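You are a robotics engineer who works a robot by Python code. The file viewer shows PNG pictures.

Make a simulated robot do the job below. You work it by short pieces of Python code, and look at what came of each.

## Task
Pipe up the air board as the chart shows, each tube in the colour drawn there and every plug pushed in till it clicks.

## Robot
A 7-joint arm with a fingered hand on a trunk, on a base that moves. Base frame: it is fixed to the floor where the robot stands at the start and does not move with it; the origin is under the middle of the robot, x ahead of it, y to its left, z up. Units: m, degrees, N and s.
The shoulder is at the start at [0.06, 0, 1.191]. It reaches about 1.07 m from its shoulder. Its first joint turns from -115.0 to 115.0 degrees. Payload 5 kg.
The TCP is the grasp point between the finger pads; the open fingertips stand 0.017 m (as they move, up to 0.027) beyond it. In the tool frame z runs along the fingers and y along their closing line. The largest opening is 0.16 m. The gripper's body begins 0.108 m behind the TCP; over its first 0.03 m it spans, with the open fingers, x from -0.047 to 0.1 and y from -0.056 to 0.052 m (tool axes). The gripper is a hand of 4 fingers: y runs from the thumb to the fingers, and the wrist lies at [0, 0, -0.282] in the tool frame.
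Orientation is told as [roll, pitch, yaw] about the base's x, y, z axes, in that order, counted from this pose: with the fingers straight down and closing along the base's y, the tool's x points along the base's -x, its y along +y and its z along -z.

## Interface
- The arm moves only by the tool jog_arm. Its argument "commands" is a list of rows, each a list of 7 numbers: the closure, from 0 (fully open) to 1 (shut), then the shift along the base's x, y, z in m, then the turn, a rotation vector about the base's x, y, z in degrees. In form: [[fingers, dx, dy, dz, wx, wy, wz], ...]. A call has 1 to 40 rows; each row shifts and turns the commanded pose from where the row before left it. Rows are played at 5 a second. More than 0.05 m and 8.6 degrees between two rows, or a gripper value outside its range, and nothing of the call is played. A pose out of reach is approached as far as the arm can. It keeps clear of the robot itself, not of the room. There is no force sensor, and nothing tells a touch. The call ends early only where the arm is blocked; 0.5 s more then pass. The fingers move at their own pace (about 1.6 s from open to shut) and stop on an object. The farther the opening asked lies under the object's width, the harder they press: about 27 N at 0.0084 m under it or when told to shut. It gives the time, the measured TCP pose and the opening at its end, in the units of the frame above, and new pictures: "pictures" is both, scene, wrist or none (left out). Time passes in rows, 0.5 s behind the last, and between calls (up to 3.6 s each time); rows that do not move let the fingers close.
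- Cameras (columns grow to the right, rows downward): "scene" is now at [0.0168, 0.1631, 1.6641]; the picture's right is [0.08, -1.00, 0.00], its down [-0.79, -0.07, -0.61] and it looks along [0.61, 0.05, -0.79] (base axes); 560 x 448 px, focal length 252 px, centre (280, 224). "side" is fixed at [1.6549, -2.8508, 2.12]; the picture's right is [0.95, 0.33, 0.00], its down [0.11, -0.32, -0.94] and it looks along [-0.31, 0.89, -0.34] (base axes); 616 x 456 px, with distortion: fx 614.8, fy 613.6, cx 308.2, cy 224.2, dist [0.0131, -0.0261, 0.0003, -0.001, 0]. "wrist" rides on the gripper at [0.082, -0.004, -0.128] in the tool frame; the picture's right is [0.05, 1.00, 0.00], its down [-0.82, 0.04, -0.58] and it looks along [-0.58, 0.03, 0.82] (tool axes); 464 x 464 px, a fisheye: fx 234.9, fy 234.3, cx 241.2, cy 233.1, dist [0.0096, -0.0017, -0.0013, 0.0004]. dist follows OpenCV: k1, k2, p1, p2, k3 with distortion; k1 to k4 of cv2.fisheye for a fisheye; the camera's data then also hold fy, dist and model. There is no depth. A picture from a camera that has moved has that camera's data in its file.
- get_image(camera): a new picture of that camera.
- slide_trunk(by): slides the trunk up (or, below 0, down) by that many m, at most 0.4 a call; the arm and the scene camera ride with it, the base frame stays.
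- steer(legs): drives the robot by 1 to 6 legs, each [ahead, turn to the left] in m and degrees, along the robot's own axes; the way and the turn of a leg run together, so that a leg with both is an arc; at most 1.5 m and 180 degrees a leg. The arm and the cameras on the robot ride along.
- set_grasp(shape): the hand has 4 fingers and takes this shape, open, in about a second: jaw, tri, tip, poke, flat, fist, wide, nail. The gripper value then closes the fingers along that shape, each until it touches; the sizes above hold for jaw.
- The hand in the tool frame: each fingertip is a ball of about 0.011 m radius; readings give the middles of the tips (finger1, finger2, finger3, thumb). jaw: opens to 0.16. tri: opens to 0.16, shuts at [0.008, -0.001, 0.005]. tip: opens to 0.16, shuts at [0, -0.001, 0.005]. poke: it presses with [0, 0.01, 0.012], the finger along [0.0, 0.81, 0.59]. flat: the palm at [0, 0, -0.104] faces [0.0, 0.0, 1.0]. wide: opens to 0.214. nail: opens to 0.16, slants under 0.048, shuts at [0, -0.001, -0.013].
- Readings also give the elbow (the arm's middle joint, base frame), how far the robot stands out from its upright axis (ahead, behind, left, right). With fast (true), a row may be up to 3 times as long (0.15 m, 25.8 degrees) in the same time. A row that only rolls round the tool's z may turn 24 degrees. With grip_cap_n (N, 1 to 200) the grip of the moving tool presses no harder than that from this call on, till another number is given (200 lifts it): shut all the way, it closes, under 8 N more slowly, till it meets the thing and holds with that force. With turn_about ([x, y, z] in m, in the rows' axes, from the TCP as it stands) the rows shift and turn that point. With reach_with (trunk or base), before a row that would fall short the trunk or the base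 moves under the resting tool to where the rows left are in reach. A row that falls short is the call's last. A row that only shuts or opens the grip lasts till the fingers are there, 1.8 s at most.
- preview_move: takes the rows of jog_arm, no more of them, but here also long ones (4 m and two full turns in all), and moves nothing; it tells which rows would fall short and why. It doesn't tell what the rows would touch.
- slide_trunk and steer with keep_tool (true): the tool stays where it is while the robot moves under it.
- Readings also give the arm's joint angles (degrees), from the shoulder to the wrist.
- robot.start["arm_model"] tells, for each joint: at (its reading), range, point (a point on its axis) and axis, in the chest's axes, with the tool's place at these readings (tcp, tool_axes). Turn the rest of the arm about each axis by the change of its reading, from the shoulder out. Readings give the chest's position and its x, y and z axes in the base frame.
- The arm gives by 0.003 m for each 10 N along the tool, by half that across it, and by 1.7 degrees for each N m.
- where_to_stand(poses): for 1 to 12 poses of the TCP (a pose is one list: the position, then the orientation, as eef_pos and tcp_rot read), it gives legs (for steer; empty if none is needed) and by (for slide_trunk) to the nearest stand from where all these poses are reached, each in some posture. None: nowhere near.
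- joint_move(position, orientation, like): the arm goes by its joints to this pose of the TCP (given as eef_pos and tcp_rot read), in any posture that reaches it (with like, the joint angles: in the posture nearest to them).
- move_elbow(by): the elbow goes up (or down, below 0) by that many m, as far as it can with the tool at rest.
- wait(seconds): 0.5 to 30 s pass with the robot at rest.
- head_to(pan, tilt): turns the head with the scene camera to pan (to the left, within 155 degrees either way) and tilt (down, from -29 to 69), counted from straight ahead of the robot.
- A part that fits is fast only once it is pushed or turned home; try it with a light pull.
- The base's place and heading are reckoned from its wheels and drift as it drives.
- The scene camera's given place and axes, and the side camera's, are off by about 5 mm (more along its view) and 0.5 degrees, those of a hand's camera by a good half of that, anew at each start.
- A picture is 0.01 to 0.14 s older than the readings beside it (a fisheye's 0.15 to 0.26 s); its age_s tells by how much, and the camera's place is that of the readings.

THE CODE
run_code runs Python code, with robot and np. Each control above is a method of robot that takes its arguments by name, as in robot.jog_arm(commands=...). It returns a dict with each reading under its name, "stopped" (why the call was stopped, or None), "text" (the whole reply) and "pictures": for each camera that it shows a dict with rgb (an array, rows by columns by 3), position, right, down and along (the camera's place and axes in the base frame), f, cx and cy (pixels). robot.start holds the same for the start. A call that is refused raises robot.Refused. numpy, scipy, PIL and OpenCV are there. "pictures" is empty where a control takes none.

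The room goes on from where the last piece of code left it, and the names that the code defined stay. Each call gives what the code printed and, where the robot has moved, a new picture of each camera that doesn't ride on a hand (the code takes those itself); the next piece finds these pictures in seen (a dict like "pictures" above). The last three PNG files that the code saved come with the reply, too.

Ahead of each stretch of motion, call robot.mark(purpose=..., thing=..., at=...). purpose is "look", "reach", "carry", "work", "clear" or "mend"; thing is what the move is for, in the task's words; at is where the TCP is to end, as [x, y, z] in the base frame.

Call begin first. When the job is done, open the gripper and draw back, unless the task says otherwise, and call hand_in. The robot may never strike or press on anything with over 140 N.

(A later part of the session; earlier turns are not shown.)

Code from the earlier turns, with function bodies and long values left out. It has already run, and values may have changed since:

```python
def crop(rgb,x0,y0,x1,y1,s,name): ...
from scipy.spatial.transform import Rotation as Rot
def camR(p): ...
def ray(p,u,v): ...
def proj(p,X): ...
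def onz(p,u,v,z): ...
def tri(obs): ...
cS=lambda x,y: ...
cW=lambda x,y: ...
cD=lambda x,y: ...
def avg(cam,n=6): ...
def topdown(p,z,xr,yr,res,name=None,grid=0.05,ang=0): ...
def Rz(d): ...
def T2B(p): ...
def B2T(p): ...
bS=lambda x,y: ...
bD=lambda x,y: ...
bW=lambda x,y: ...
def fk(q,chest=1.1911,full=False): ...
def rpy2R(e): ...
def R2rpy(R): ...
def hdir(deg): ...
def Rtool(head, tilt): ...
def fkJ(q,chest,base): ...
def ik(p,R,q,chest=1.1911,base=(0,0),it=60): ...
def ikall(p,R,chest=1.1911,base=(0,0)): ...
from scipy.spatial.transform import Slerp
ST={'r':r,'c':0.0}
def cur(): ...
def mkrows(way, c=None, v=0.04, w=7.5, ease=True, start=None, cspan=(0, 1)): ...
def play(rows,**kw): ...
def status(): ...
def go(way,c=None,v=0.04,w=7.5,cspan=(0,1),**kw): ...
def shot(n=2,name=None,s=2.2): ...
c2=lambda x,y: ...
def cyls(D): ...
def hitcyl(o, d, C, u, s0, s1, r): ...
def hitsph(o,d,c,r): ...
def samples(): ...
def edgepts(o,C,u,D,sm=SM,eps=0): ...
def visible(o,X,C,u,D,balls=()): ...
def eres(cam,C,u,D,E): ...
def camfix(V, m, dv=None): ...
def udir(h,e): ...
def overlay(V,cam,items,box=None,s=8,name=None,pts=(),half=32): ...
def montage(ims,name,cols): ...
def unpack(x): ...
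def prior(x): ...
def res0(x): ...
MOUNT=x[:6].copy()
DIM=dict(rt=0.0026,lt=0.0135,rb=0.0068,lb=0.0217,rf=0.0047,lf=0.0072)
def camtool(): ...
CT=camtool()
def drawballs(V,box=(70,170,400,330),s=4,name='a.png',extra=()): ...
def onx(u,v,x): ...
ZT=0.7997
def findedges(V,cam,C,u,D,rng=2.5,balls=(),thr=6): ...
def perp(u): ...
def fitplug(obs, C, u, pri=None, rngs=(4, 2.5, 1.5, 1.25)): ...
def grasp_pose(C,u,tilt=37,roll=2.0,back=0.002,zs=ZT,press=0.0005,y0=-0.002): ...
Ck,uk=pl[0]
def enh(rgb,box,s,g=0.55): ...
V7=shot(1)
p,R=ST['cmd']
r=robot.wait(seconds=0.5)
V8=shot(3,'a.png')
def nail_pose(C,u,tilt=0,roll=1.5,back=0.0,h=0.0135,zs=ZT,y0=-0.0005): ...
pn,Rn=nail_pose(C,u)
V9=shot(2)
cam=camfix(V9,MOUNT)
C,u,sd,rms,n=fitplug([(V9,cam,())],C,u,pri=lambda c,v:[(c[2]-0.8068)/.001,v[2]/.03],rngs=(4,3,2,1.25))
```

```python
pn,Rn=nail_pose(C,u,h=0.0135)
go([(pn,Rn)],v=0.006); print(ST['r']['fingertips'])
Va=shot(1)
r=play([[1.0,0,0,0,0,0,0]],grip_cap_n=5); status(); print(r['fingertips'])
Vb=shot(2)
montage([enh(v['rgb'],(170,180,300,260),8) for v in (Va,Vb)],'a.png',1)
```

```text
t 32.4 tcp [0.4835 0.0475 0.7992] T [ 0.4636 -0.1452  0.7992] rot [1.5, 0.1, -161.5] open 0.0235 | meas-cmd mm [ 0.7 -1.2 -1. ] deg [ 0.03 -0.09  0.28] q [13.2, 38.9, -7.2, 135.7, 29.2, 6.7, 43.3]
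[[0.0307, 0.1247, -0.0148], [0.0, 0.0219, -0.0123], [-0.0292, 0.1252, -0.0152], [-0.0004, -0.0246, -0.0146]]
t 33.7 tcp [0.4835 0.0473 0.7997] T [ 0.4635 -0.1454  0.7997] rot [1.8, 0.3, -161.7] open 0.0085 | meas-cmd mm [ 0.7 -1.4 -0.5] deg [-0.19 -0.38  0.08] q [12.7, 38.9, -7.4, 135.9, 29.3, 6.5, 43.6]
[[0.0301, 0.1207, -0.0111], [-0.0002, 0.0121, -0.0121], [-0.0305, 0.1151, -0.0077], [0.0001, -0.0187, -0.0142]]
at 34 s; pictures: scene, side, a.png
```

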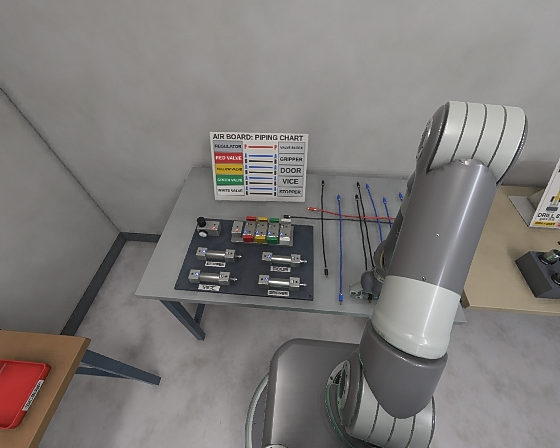

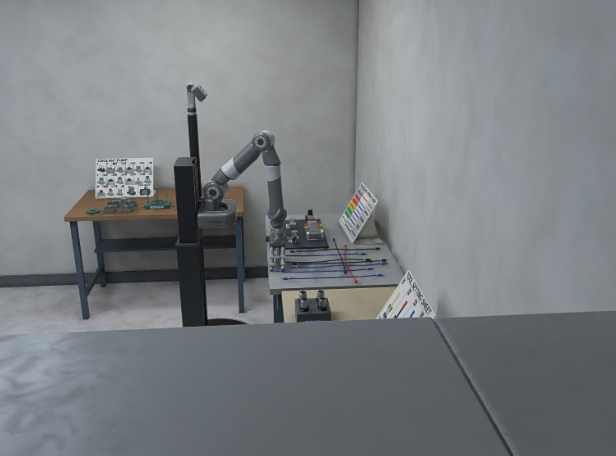

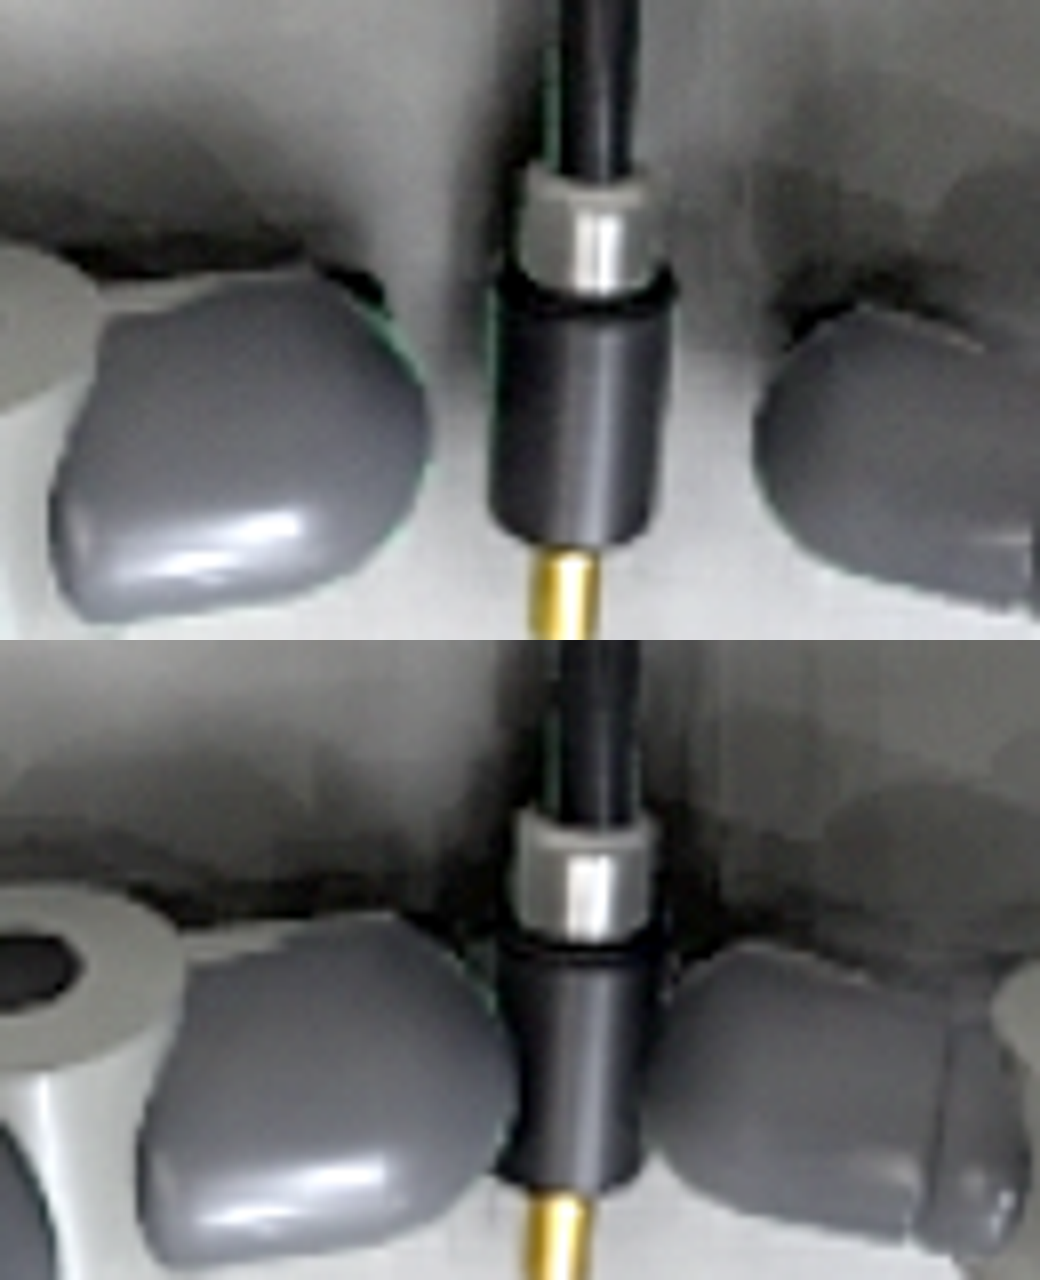

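```python
robot.mark(purpose='carry',thing='black tube, near plug',at=[0.534,0.579,0.86])
p,R=ST['cmd']; go([(p+[0,0,0.032],R)],v=0.008); print(ST['r']['fingertips'])
Vc=shot(2,'b.png')
def balls(V): return [(V['tips'][1],0.0112),(V['tips'][3],0.0132)]
def inhand(V,C0,u0,rngs=(3,2,1.25),pri=None):
    return fitplug([(V,CT,balls(V))],np.array(C0,float),np.array(u0,float),rngs=rngs,pri=pri)
for v in (Va,Vb,Vc):
    Ch,uh,sd,rms,n=inhand(v,[0,-0.002,-0.007],[-1,0,0],rngs=(4,3,2,1.25)); print(Ch,uh,sd,rms,n)
montage([enh(Vc['rgb'],(190,170,290,280),7),overlay(Vc,CT,[(Ch,uh)],box=(190,170,290,280),s=7)],'a.png',2)
```

```text
t 36.2 tcp [0.4828 0.0482 0.8302] T [ 0.4633 -0.1443  0.8302] rot [1.6, 0.2, -161.5] open 0.0083 | meas-cmd mm [ 0.  -0.5 -2. ] deg [-0.03 -0.22  0.28] q [8.6, 33.7, -12.0, 137.1, 26.7, 12.1, 43.5]
[[0.0302, 0.1102, -0.0031], [-0.0002, 0.0121, -0.0121], [-0.0299, 0.1013, 0.0012], [-0.0002, -0.0175, -0.0135]]
[ 0.     -0.0006 -0.0055] [-0.9867 -0.0033 -0.1623] [0.8422 0.0857 1.1275 0.3413 1.2411] 0.6408635347535291 85
[-0.0064 -0.0012  0.0018] [-0.9693  0.004  -0.246 ] [1.102  0.1184 1.4914 0.3803 1.7593] 0.7182691544475952 64
[-0.0012 -0.0012 -0.0049] [-0.9751 -0.0067 -0.2214] [0.6992 0.0928 0.9881 0.3259 1.1757] 0.7043436520583642 68
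at 37 s; pictures: scene, side, b.png, a.png
```

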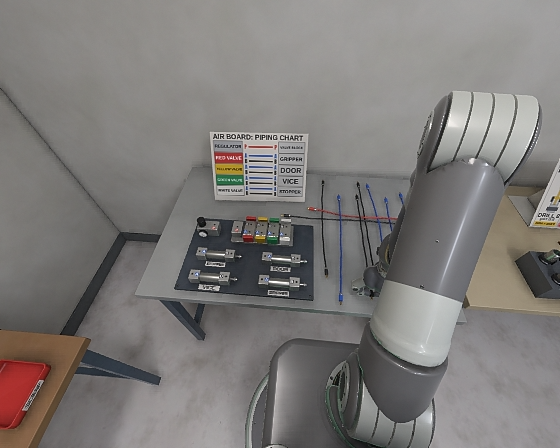

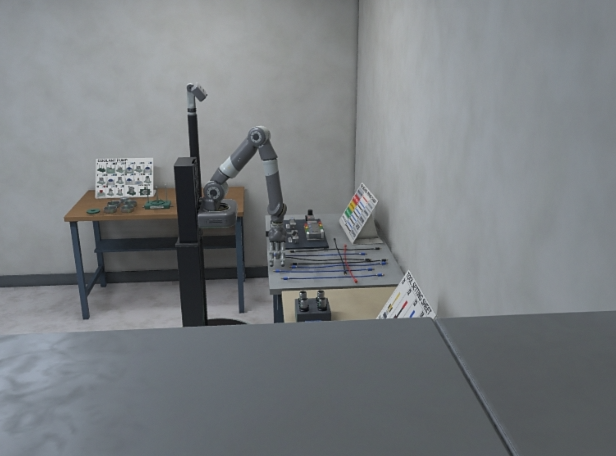

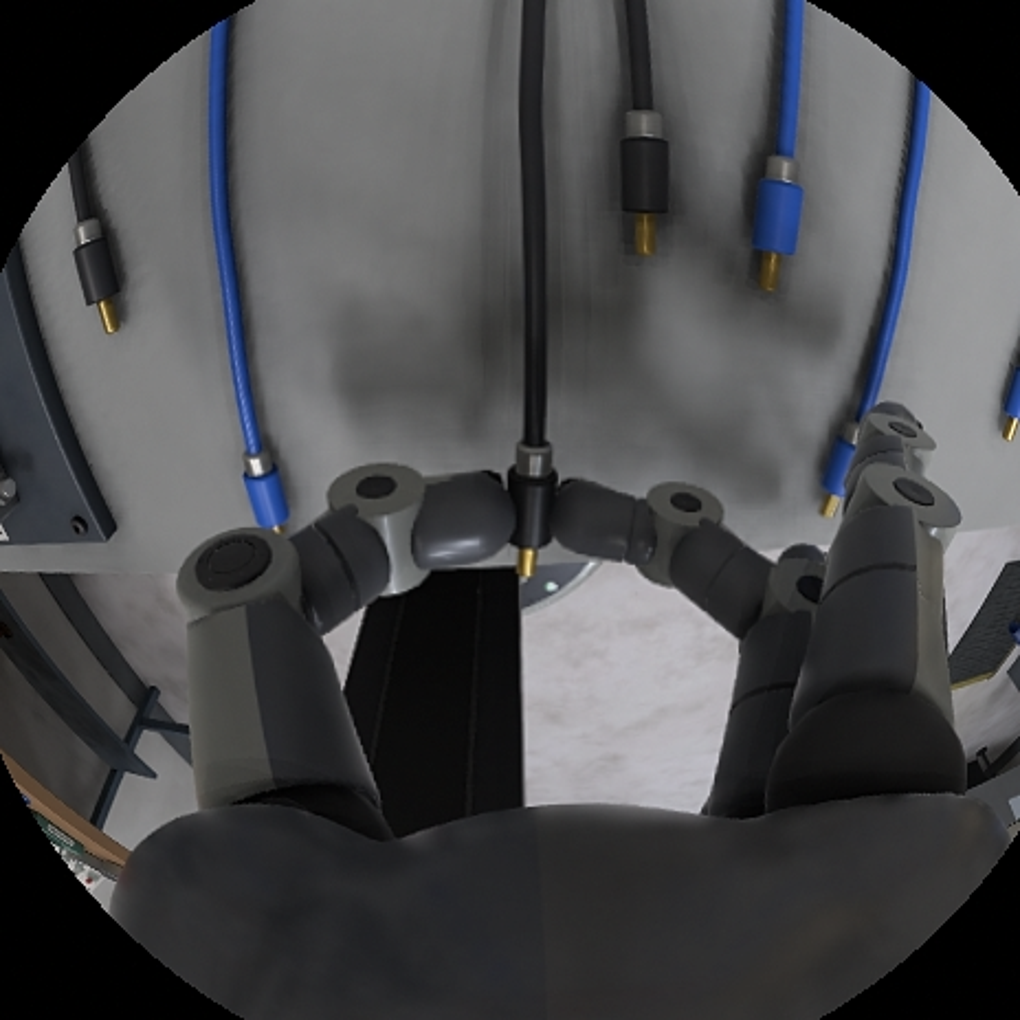

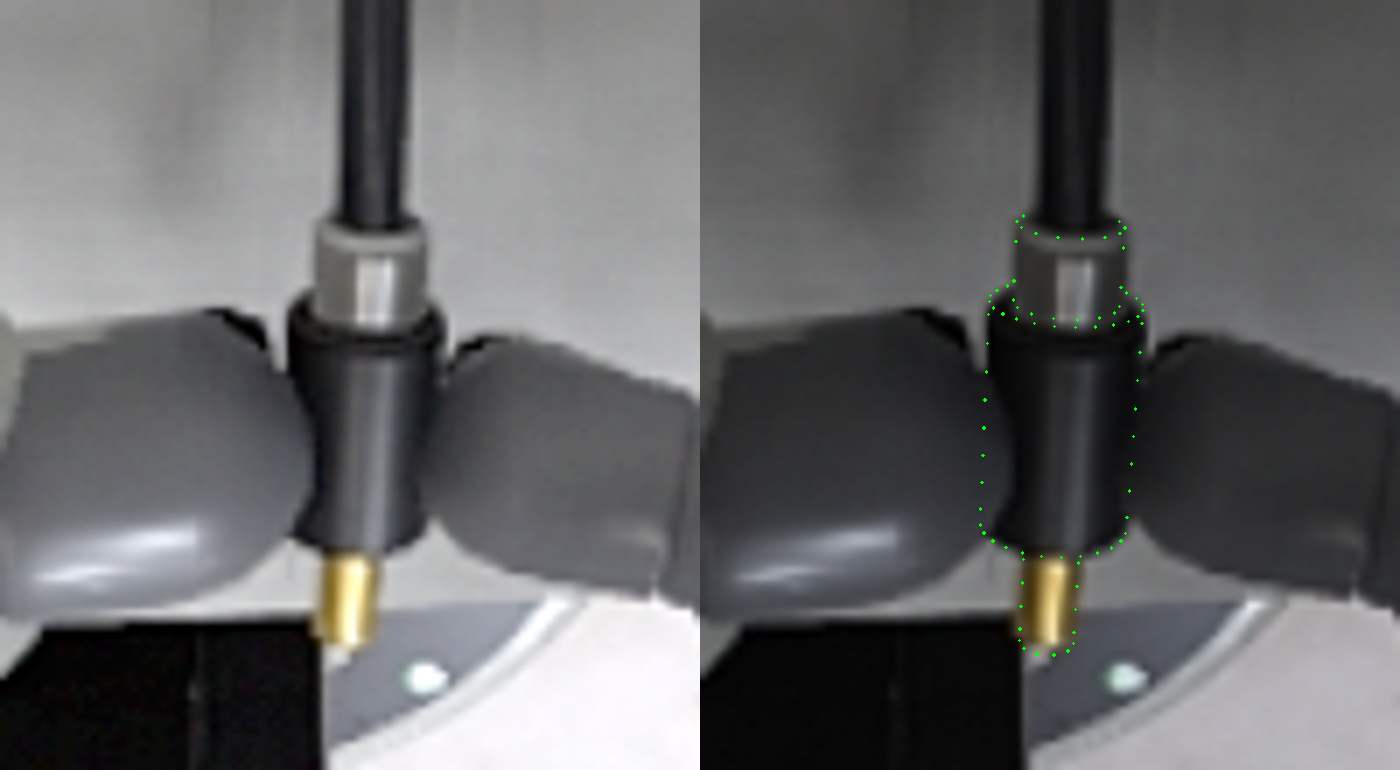

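```python
ims=[]
for cap in (12,27):
    r=play([[1.0,0,0,0,0,0,0]]*2,grip_cap_n=cap); status(); print(r['fingertips'])
    v=shot(2); Ch,uh,sd,rms,n=inhand(v,Ch,uh,rngs=(3,2,1.25)); print(Ch,uh,sd,rms,n); ims.append(enh(v['rgb'],(190,170,290,280),7))
montage(ims,'a.png',2)
```

```text
t 37.7 tcp [0.4828 0.0483 0.8299] T [ 0.4633 -0.1442  0.8299] rot [1.6, 0.2, -161.5] open 0.0067 | meas-cmd mm [ 0.  -0.4 -2.3] deg [-0.03 -0.22  0.28] q [8.6, 33.8, -12.1, 137.1, 26.7, 12.1, 43.5]
[[0.0293, 0.1041, 0.0], [0.0004, 0.0127, -0.0115], [-0.0298, 0.097, 0.0037], [-0.0002, -0.0175, -0.0135]]
[-0.0011 -0.0012 -0.0049] [-0.9751 -0.0165 -0.221 ] [0.7149 0.0986 1.0027 0.3446 1.2258] 0.7115661221924368 66
t 38.7 tcp [0.4828 0.0483 0.8299] T [ 0.4633 -0.1442  0.8299] rot [1.6, 0.2, -161.5] open 0.0059 | meas-cmd mm [ 0.  -0.4 -2.3] deg [-0.03 -0.22  0.28] q [8.6, 33.8, -12.1, 137.1, 26.7, 12.1, 43.5]
[[0.0299, 0.1031, 0.0015], [0.0004, 0.0127, -0.0115], [-0.0295, 0.0944, 0.0042], [-0.0004, -0.0177, -0.014]]
[-0.0007 -0.0011 -0.0059] [-0.975  -0.0097 -0.2218] [0.6904 0.0991 0.9938 0.3388 1.2506] 0.7242325933380875 66
at 39 s; pictures: scene, side, a.png
```

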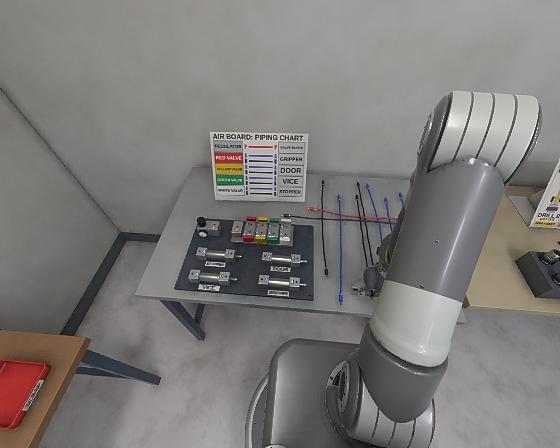

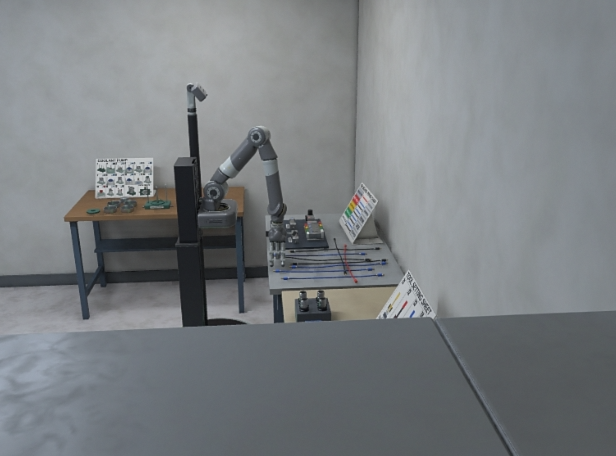

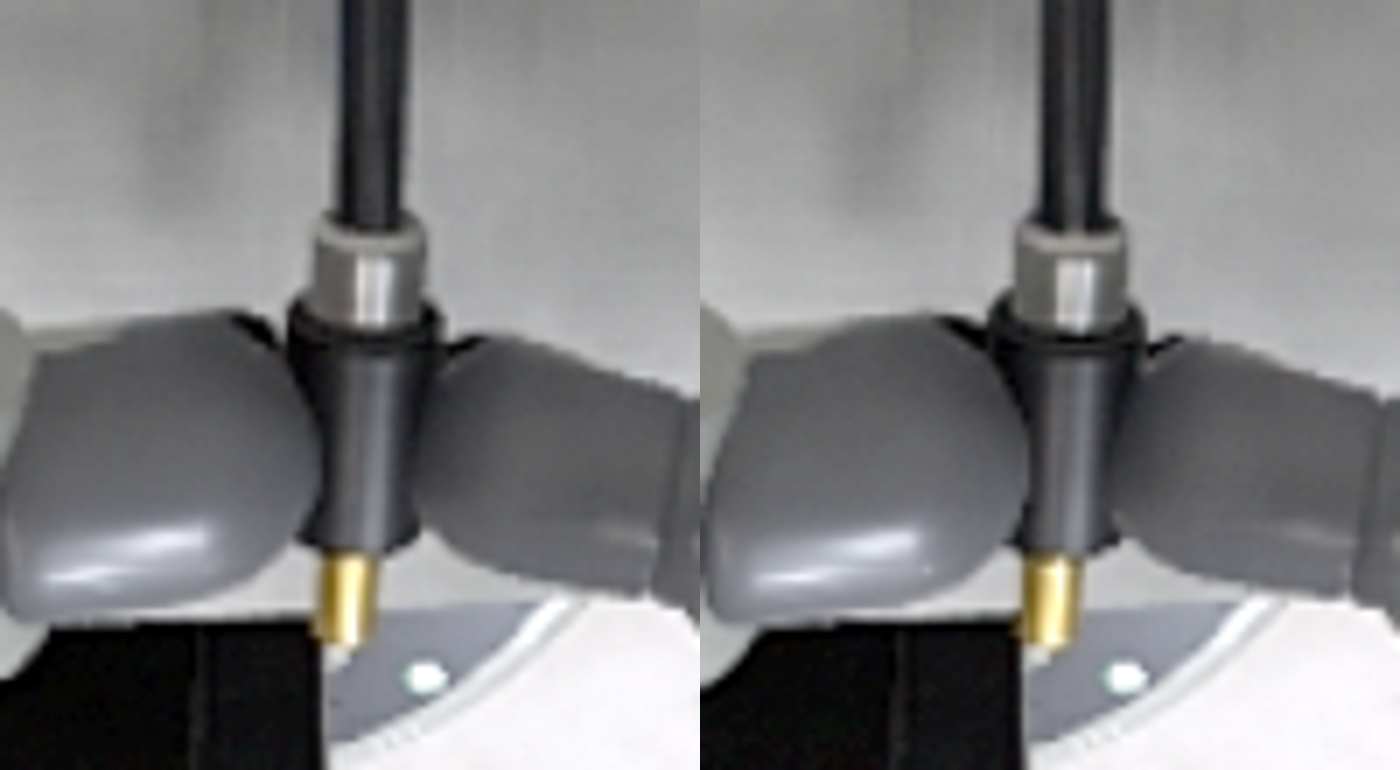

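```python
robot.mark(purpose='mend',thing='black tube, near plug',at=[0.46,0.075,0.803])
Cn=np.array([0.4825,0.0495,0.807])+T2B([0,0.033,0]); un=hdir(201)
pn,Rn=nail_pose(Cn,un,tilt=40,roll=6,h=0.0142); print(pn,[np.round((pn+Rn@t)[2]-ZT,4) for t in V8['tips']],(pn+Rn@CT['position'])[2]-ZT)
pm,Rm=nail_pose(Cn,un,tilt=22,roll=6,h=0.024)
go([(pm,Rm)],v=0.012,w=5,grip_cap_n=4); print(ST['r']['fingertips'])
v1=shot(1); print(inhand(v1,Ch,uh))
go([(pn+[0,0,0.003],Rn)],v=0.003,w=5); print(ST['r']['fingertips'])
v2=shot(2,'b.png')
montage([enh(v['rgb'],(190,170,290,280),7) for v in (v1,v2)],'a.png',2)
```

```text
[0.4624 0.0754 0.804 ] [np.float64(0.009), np.float64(0.016), np.float64(0.0477), np.float64(0.0132)] 0.04847294104334121
t 40.4 tcp [0.4644 0.0751 0.8114] T [ 0.4568 -0.1123  0.8114] rot [6.6, -22.0, -161.2] open 0.0052 | meas-cmd mm [-1.3 -1.4 -0.4] deg [-0.16  0.08  0.27] q [-15.2, 48.7, -27.4, 121.0, 9.0, 44.1, 54.8]
[[0.0298, 0.1123, -0.004], [0.0003, 0.0123, -0.0118], [-0.0306, 0.1021, 0.0016], [-0.0004, -0.0177, -0.014]]
(array([ 0.0017, -0.0018, -0.007 ]), array([-0.9933, -0.0098, -0.1152]), array([0.9461, 0.1305, 1.369 , 0.5276, 1.7048]), np.float64(0.7276831537047109), 53)
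t 41.7 tcp [0.4624 0.0765 0.8092] T [ 0.4555 -0.1103  0.8092] rot [9.4, -39.0, -164.6] open 0.0053 | meas-cmd mm [0.  1.1 2.2] deg [-0.98 -1.04  0.42] q [-15.0, 59.6, -27.8, 105.8, -3.4, 70.0, 53.0]
[[0.0298, 0.1125, -0.0052], [-0.0006, 0.0119, -0.012], [-0.0297, 0.1043, 0.0], [-0.0004, -0.0177, -0.014]]
at 42 s; pictures: scene, side, b.png, a.png
```

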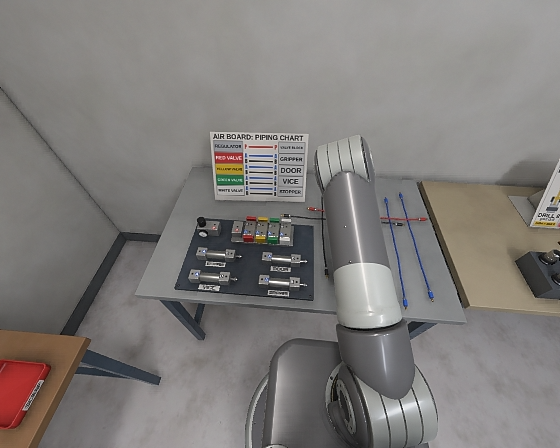

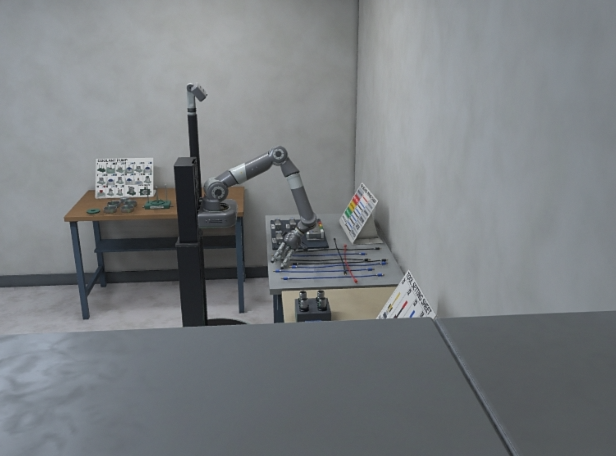

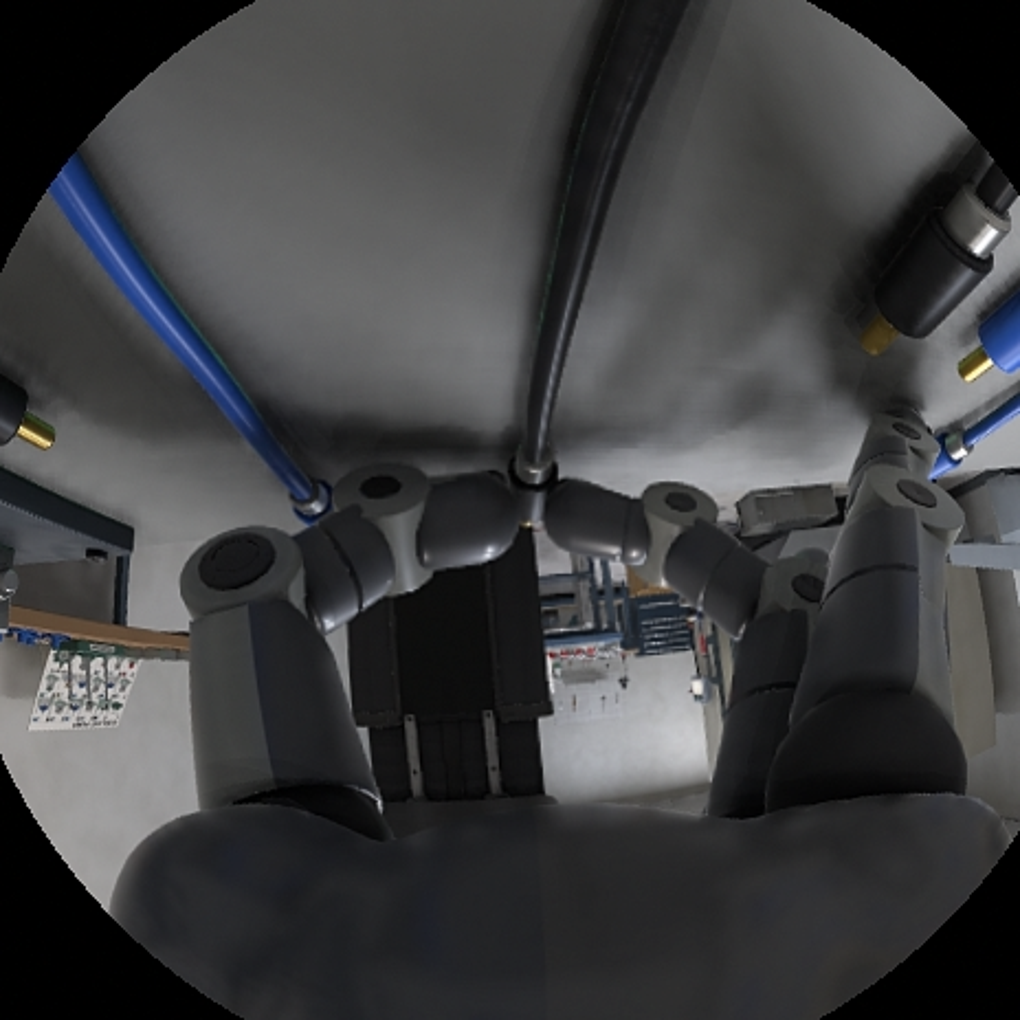

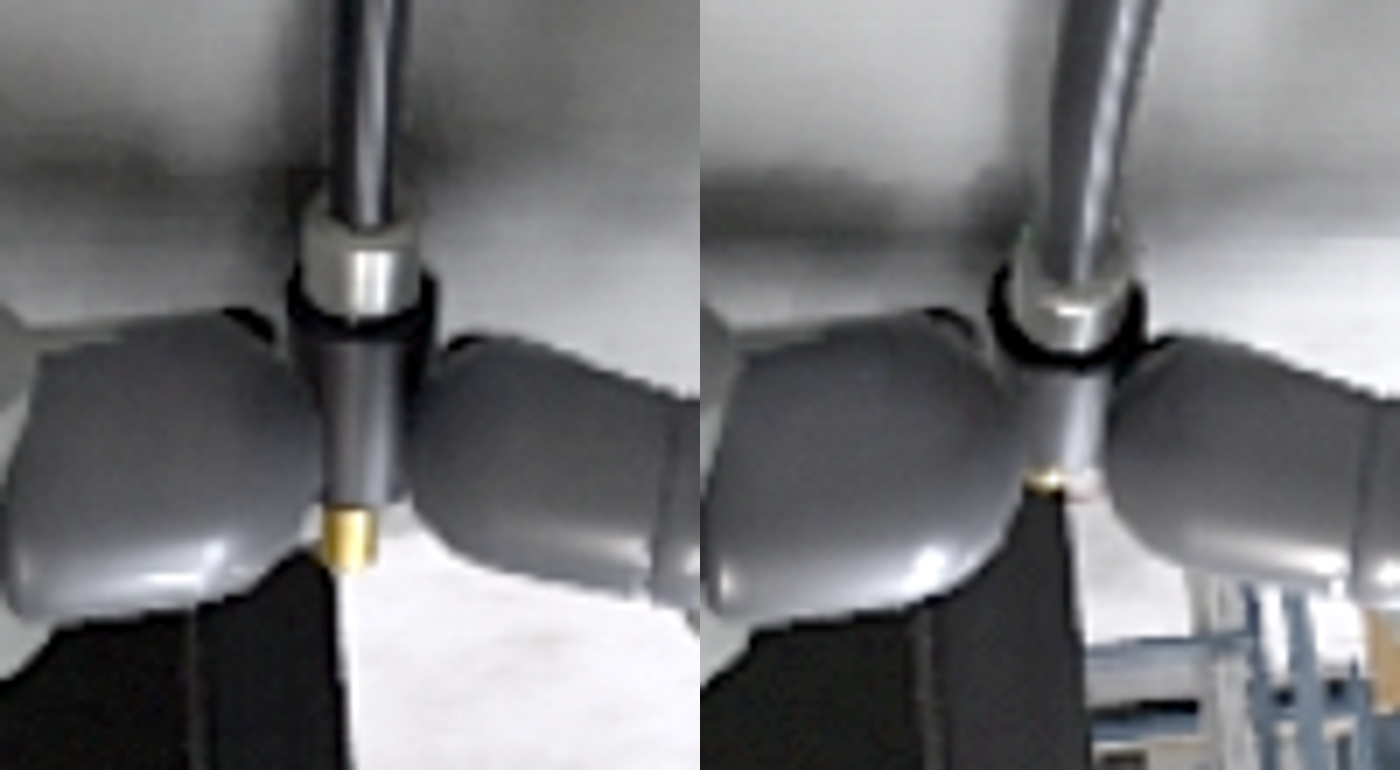

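```python
def alpha(u): return np.degrees(np.arctan2(-u[0],u[2]))
def ua(al,sk=0): return np.array([-np.sin(np.radians(al)),sk,np.cos(np.radians(al))])
def inhand2(V,als=range(20,110,8),es=(0.002,0.007),verbose=True,ds=(0.0,)):
    best=None; P=(V['tips'][1]+V['tips'][3])/2+[0,0.001,0]
    for al in als:
        for e in es:
          for d in ds:
            u0=ua(al); n=np.array([u0[2],0,-u0[0]]); C0=P+n*e+u0*d; C0[1]=-0.0015
            pri=lambda c,v:[((c-P)@v-0.0)/0.004,(np.linalg.norm(np.cross(c-P,v))-0.006)/0.003]
            try: C,u,sd,rms,nn=inhand(V,C0,u0,rngs=(3,1.5),pri=pri)
            except Exception as ex: continue
            E=findedges(V,CT,C,u,DIM,1.25,balls(V)); sc=(E['w']*np.exp(-(eres(CT,C,u,DIM,E)/E['w']/.7)**2)).sum()
            if best is None or sc>best[0]: best=(sc,C,u,sd)
    sc,C,u,sd=best; n=np.array([u[2],0,-u[0]])
    if verbose: print('alpha %.1f skew %.1f'%(alpha(u),np.degrees(np.arcsin(u[1]))),'C',C,'e %.1f d %.1f'%((C-P)@n*1e3,(C-P)@u*1e3),'tip',C+u*(DIM['lb']/2+DIM['lt']),'sd',np.round(sd,1),'score %.0f'%sc)
    return C,u
for v in (Vc,v1,v2): inhand2(v)
robot.mark(purpose='carry',thing='black tube, near plug',at=[0.534,0.579,0.86])
p,R=ST['cmd']; go([(p+[0,0,0.012],R)],v=0.004,grip_cap_n=200); print(ST['r']['fingertips'])
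v3=shot(2); h3=inhand2(v3)
p1,R1=nail_pose(T2B([0.49,-0.08,0.8]),hdir(205),tilt=15,roll=0,h=0.09)
go([(p1,R1)],v=0.02,w=6); print(ST['r']['fingertips'])
v4=shot(2,'b.png'); h4=inhand2(v4)
montage([enh(v['rgb'],(190,170,290,280),6) for v in (v3,v4)]+[overlay(v,CT,[h],box=(190,170,290,280),s=6) for v,h in ((v3,h3),(v4,h4))],'a.png',2)
```

```text
alpha 103.7 skew -0.6 C [-0.0008 -0.0012 -0.0058] e 7.0 d -1.1 tip [-0.0245 -0.0014 -0.0115] sd [0.6 0.1 0.9 0.3 1.2] score 39
alpha 88.4 skew -0.3 C [ 0.0018 -0.0017 -0.0071] e 5.8 d -1.7 tip [-0.0225 -0.0018 -0.0064] sd [0.9 0.1 1.3 0.5 1.3] score 26
alpha 66.1 skew 0.1 C [ 0.0031 -0.0011 -0.0053] e 8.5 d -0.2 tip [-0.0192 -0.001   0.0045] sd [0.9 0.3 1.3 1.5 1. ] score 30
t 43.0 tcp [0.4627 0.0753 0.8192] T [ 0.4553 -0.1115  0.8192] rot [7.9, -39.7, -164.1] open 0.0019 | meas-cmd mm [ 0.3 -0.1  0.2] deg [-0.05 -0.05 -0.03] q [-14.1, 58.5, -27.8, 106.0, -4.2, 71.8, 51.5]
[[0.0305, 0.1043, -0.0007], [-0.0002, 0.0124, -0.0109], [-0.0299, 0.0947, 0.0038], [0.0001, -0.017, -0.0128]]
alpha 57.8 skew 0.7 C [ 0.0042 -0.0011 -0.0038] e 9.0 d 0.7 tip [-0.0164 -0.0008  0.0092] sd [0.8 0.2 1.2 0.9 0.6] score 36
t 44.8 tcp [0.4793 0.1155 0.8754] T [ 0.4863 -0.081   0.8754] rot [-0.1, -14.8, -155.1] open 0.0019 | meas-cmd mm [-0.2 -0.4 -1.7] deg [ 0.17 -0.14 -0.13] q [-15.6, 35.7, -27.1, 125.0, 8.5, 45.7, 49.3]
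[[0.0306, 0.0953, 0.0057], [-0.0002, 0.0124, -0.0109], [-0.0301, 0.0936, 0.0039], [0.0001, -0.017, -0.0128]]
alpha 58.2 skew 0.7 C [ 0.0043 -0.0011 -0.0042] e 8.8 d 0.4 tip [-0.0164 -0.0009  0.0087] sd [0.8 0.2 1.2 1.  0.6] score 33
at 45 s; pictures: scene, side, b.png, a.png
```

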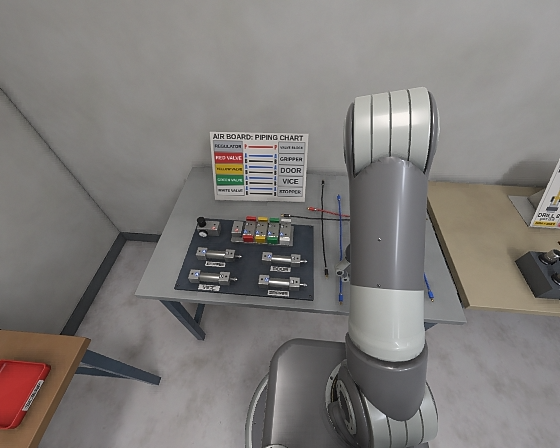

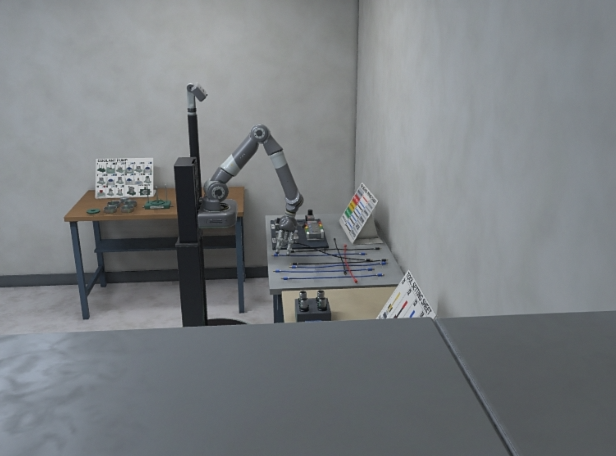

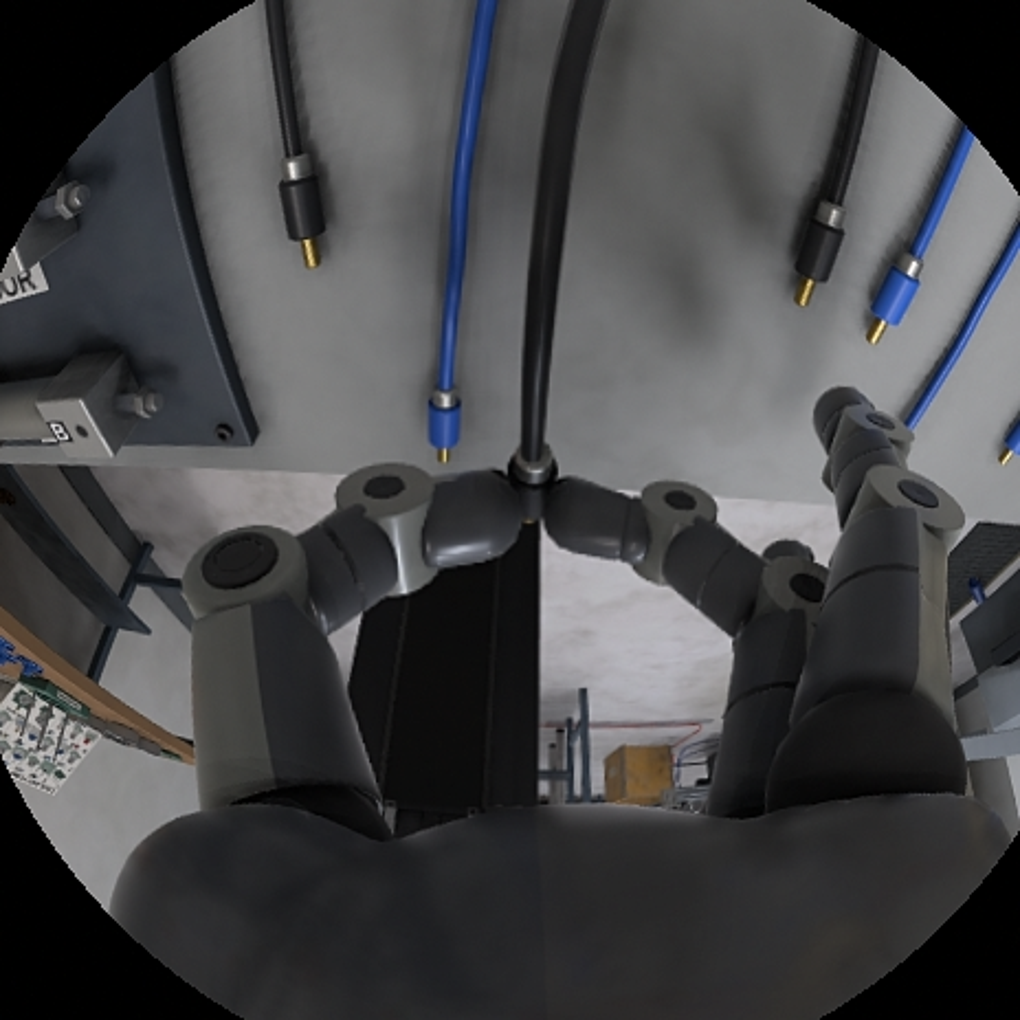

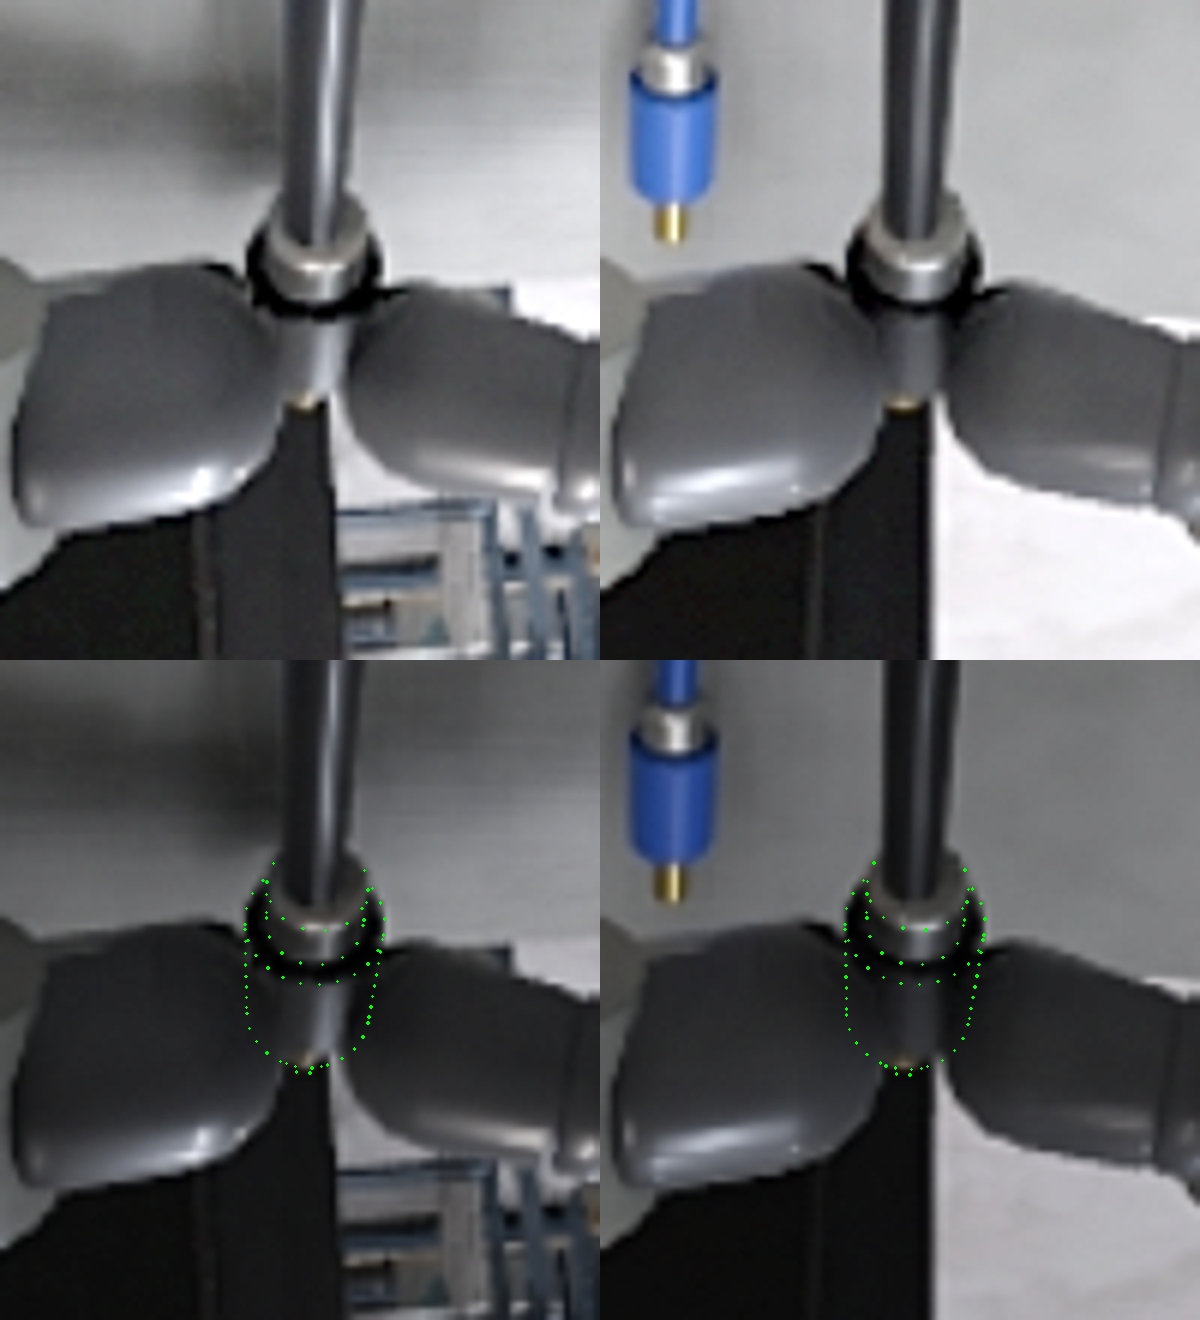

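```python
def pose_at(Pt,head,tilt,G=np.array([0.004,-0.001,-0.004])):
    R=Rtool(head,tilt); return T2B(Pt)-R@G,R
def simpath(way,q,n=6):
    p0,Ra=ST['cmd']; out=[]
    ch=np.array(ST['r']['chest position']); Rc=np.array(ST['r']['chest axes']).T
    for p1,R1 in way:
        sl=Slerp([0,1],Rot.from_matrix([Ra,R1]))
        for f in np.linspace(0,1,n+1)[1:]:
            q,e=ik(Rc.T@(p0+(p1-p0)*f-ch),Rc.T@sl(f).as_matrix(),q,chest=0)
        print(np.round(q),round(e,4)); p0,Ra=p1,R1
    return q
wayA=[pose_at([0.53,0.02,0.95],215,-5),pose_at([0.59,0.14,0.98],232,-25),pose_at([0.64,0.22,0.98],250,-40)]
wayB=[pose_at([0.69,0.29,0.96],265,-52),pose_at([0.72,0.323,0.925],273,-58)]
simpath(wayA+wayB,ST['r']['joint angles'])
rows=mkrows(wayA+wayB,v=0.035,w=6); print(len(rows)); print(robot.preview_move(commands=rows)['text'])
```

```text
[-28.  18. -26. 135.  12.  29.  57.] 0.0
[-11.  15.   5. 136.  42.   8.  32.] 0.0
[ 35.  39.  56. 131.  40. -12.  13.] 0.0
[ 35.  61.  60. 118.  23.  -7.   1.] 0.0
[ 33.  75.  60. 106.  13.   3.  -8.] 0.0
18
every row is in reach
fingertips at the last pose, as now bent (base frame): [[0.631, 0.605, 0.941], [0.549, 0.571, 0.924], [0.631, 0.572, 0.891], [0.52, 0.568, 0.925]]
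at 45 s; pictures: scene, side
```

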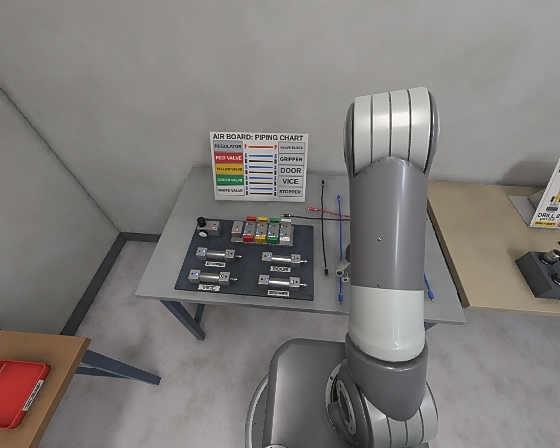

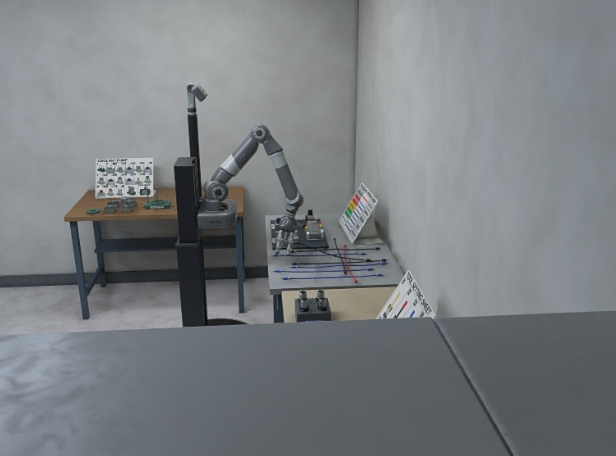

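```python
go(wayA[:2],v=0.035,w=6); print(ST['r']['elbow']); v5=shot(3,'a.png'); h5=inhand2(v5,als=(50,58,66),es=(0.008,))
go(wayA[2:],v=0.035,w=6); print(ST['r']['elbow']); v6=shot(3,'b.png'); h6=inhand2(v6,als=(50,58,66),es=(0.008,))
```

```text
t 47.8 tcp [0.4874 0.3578 0.9726] T [0.5885 0.1389 0.9726] rot [0.1, 25.1, -128.0] open 0.0021 | meas-cmd mm [-0.6  0.5 -2.1] deg [ 0.02 -0.13 -0.04] q [-9.1, 15.1, 6.6, 136.2, 41.8, 6.9, 31.8]
[0.2448, 0.1146, 1.5541]
alpha 70.1 skew -1.2 C [ 0.0032 -0.0017 -0.0039] e 8.6 d -0.3 tip [-0.0197 -0.0021  0.0044] sd [1.  0.2 1.4 1.  1. ] score 26
t 50.3 tcp [0.5033 0.4507 0.9739] T [0.6394 0.2182 0.9739] rot [0.1, 40.0, -110.1] open 0.0004 | meas-cmd mm [-0.6 -1.1 -0.5] deg [-0.03 -0.07 -0.16] q [34.7, 38.6, 56.3, 131.0, 40.1, -11.6, 12.7]
[0.3894, 0.0199, 1.4808]
alpha 66.4 skew -1.2 C [ 0.0051 -0.0013 -0.01  ] e 4.4 d -3.7 tip [-0.0172 -0.0018 -0.0002] sd [1.1 0.2 1.6 0.6 0.8] score 20
at 51 s; pictures: scene, side, a.png, b.png
```

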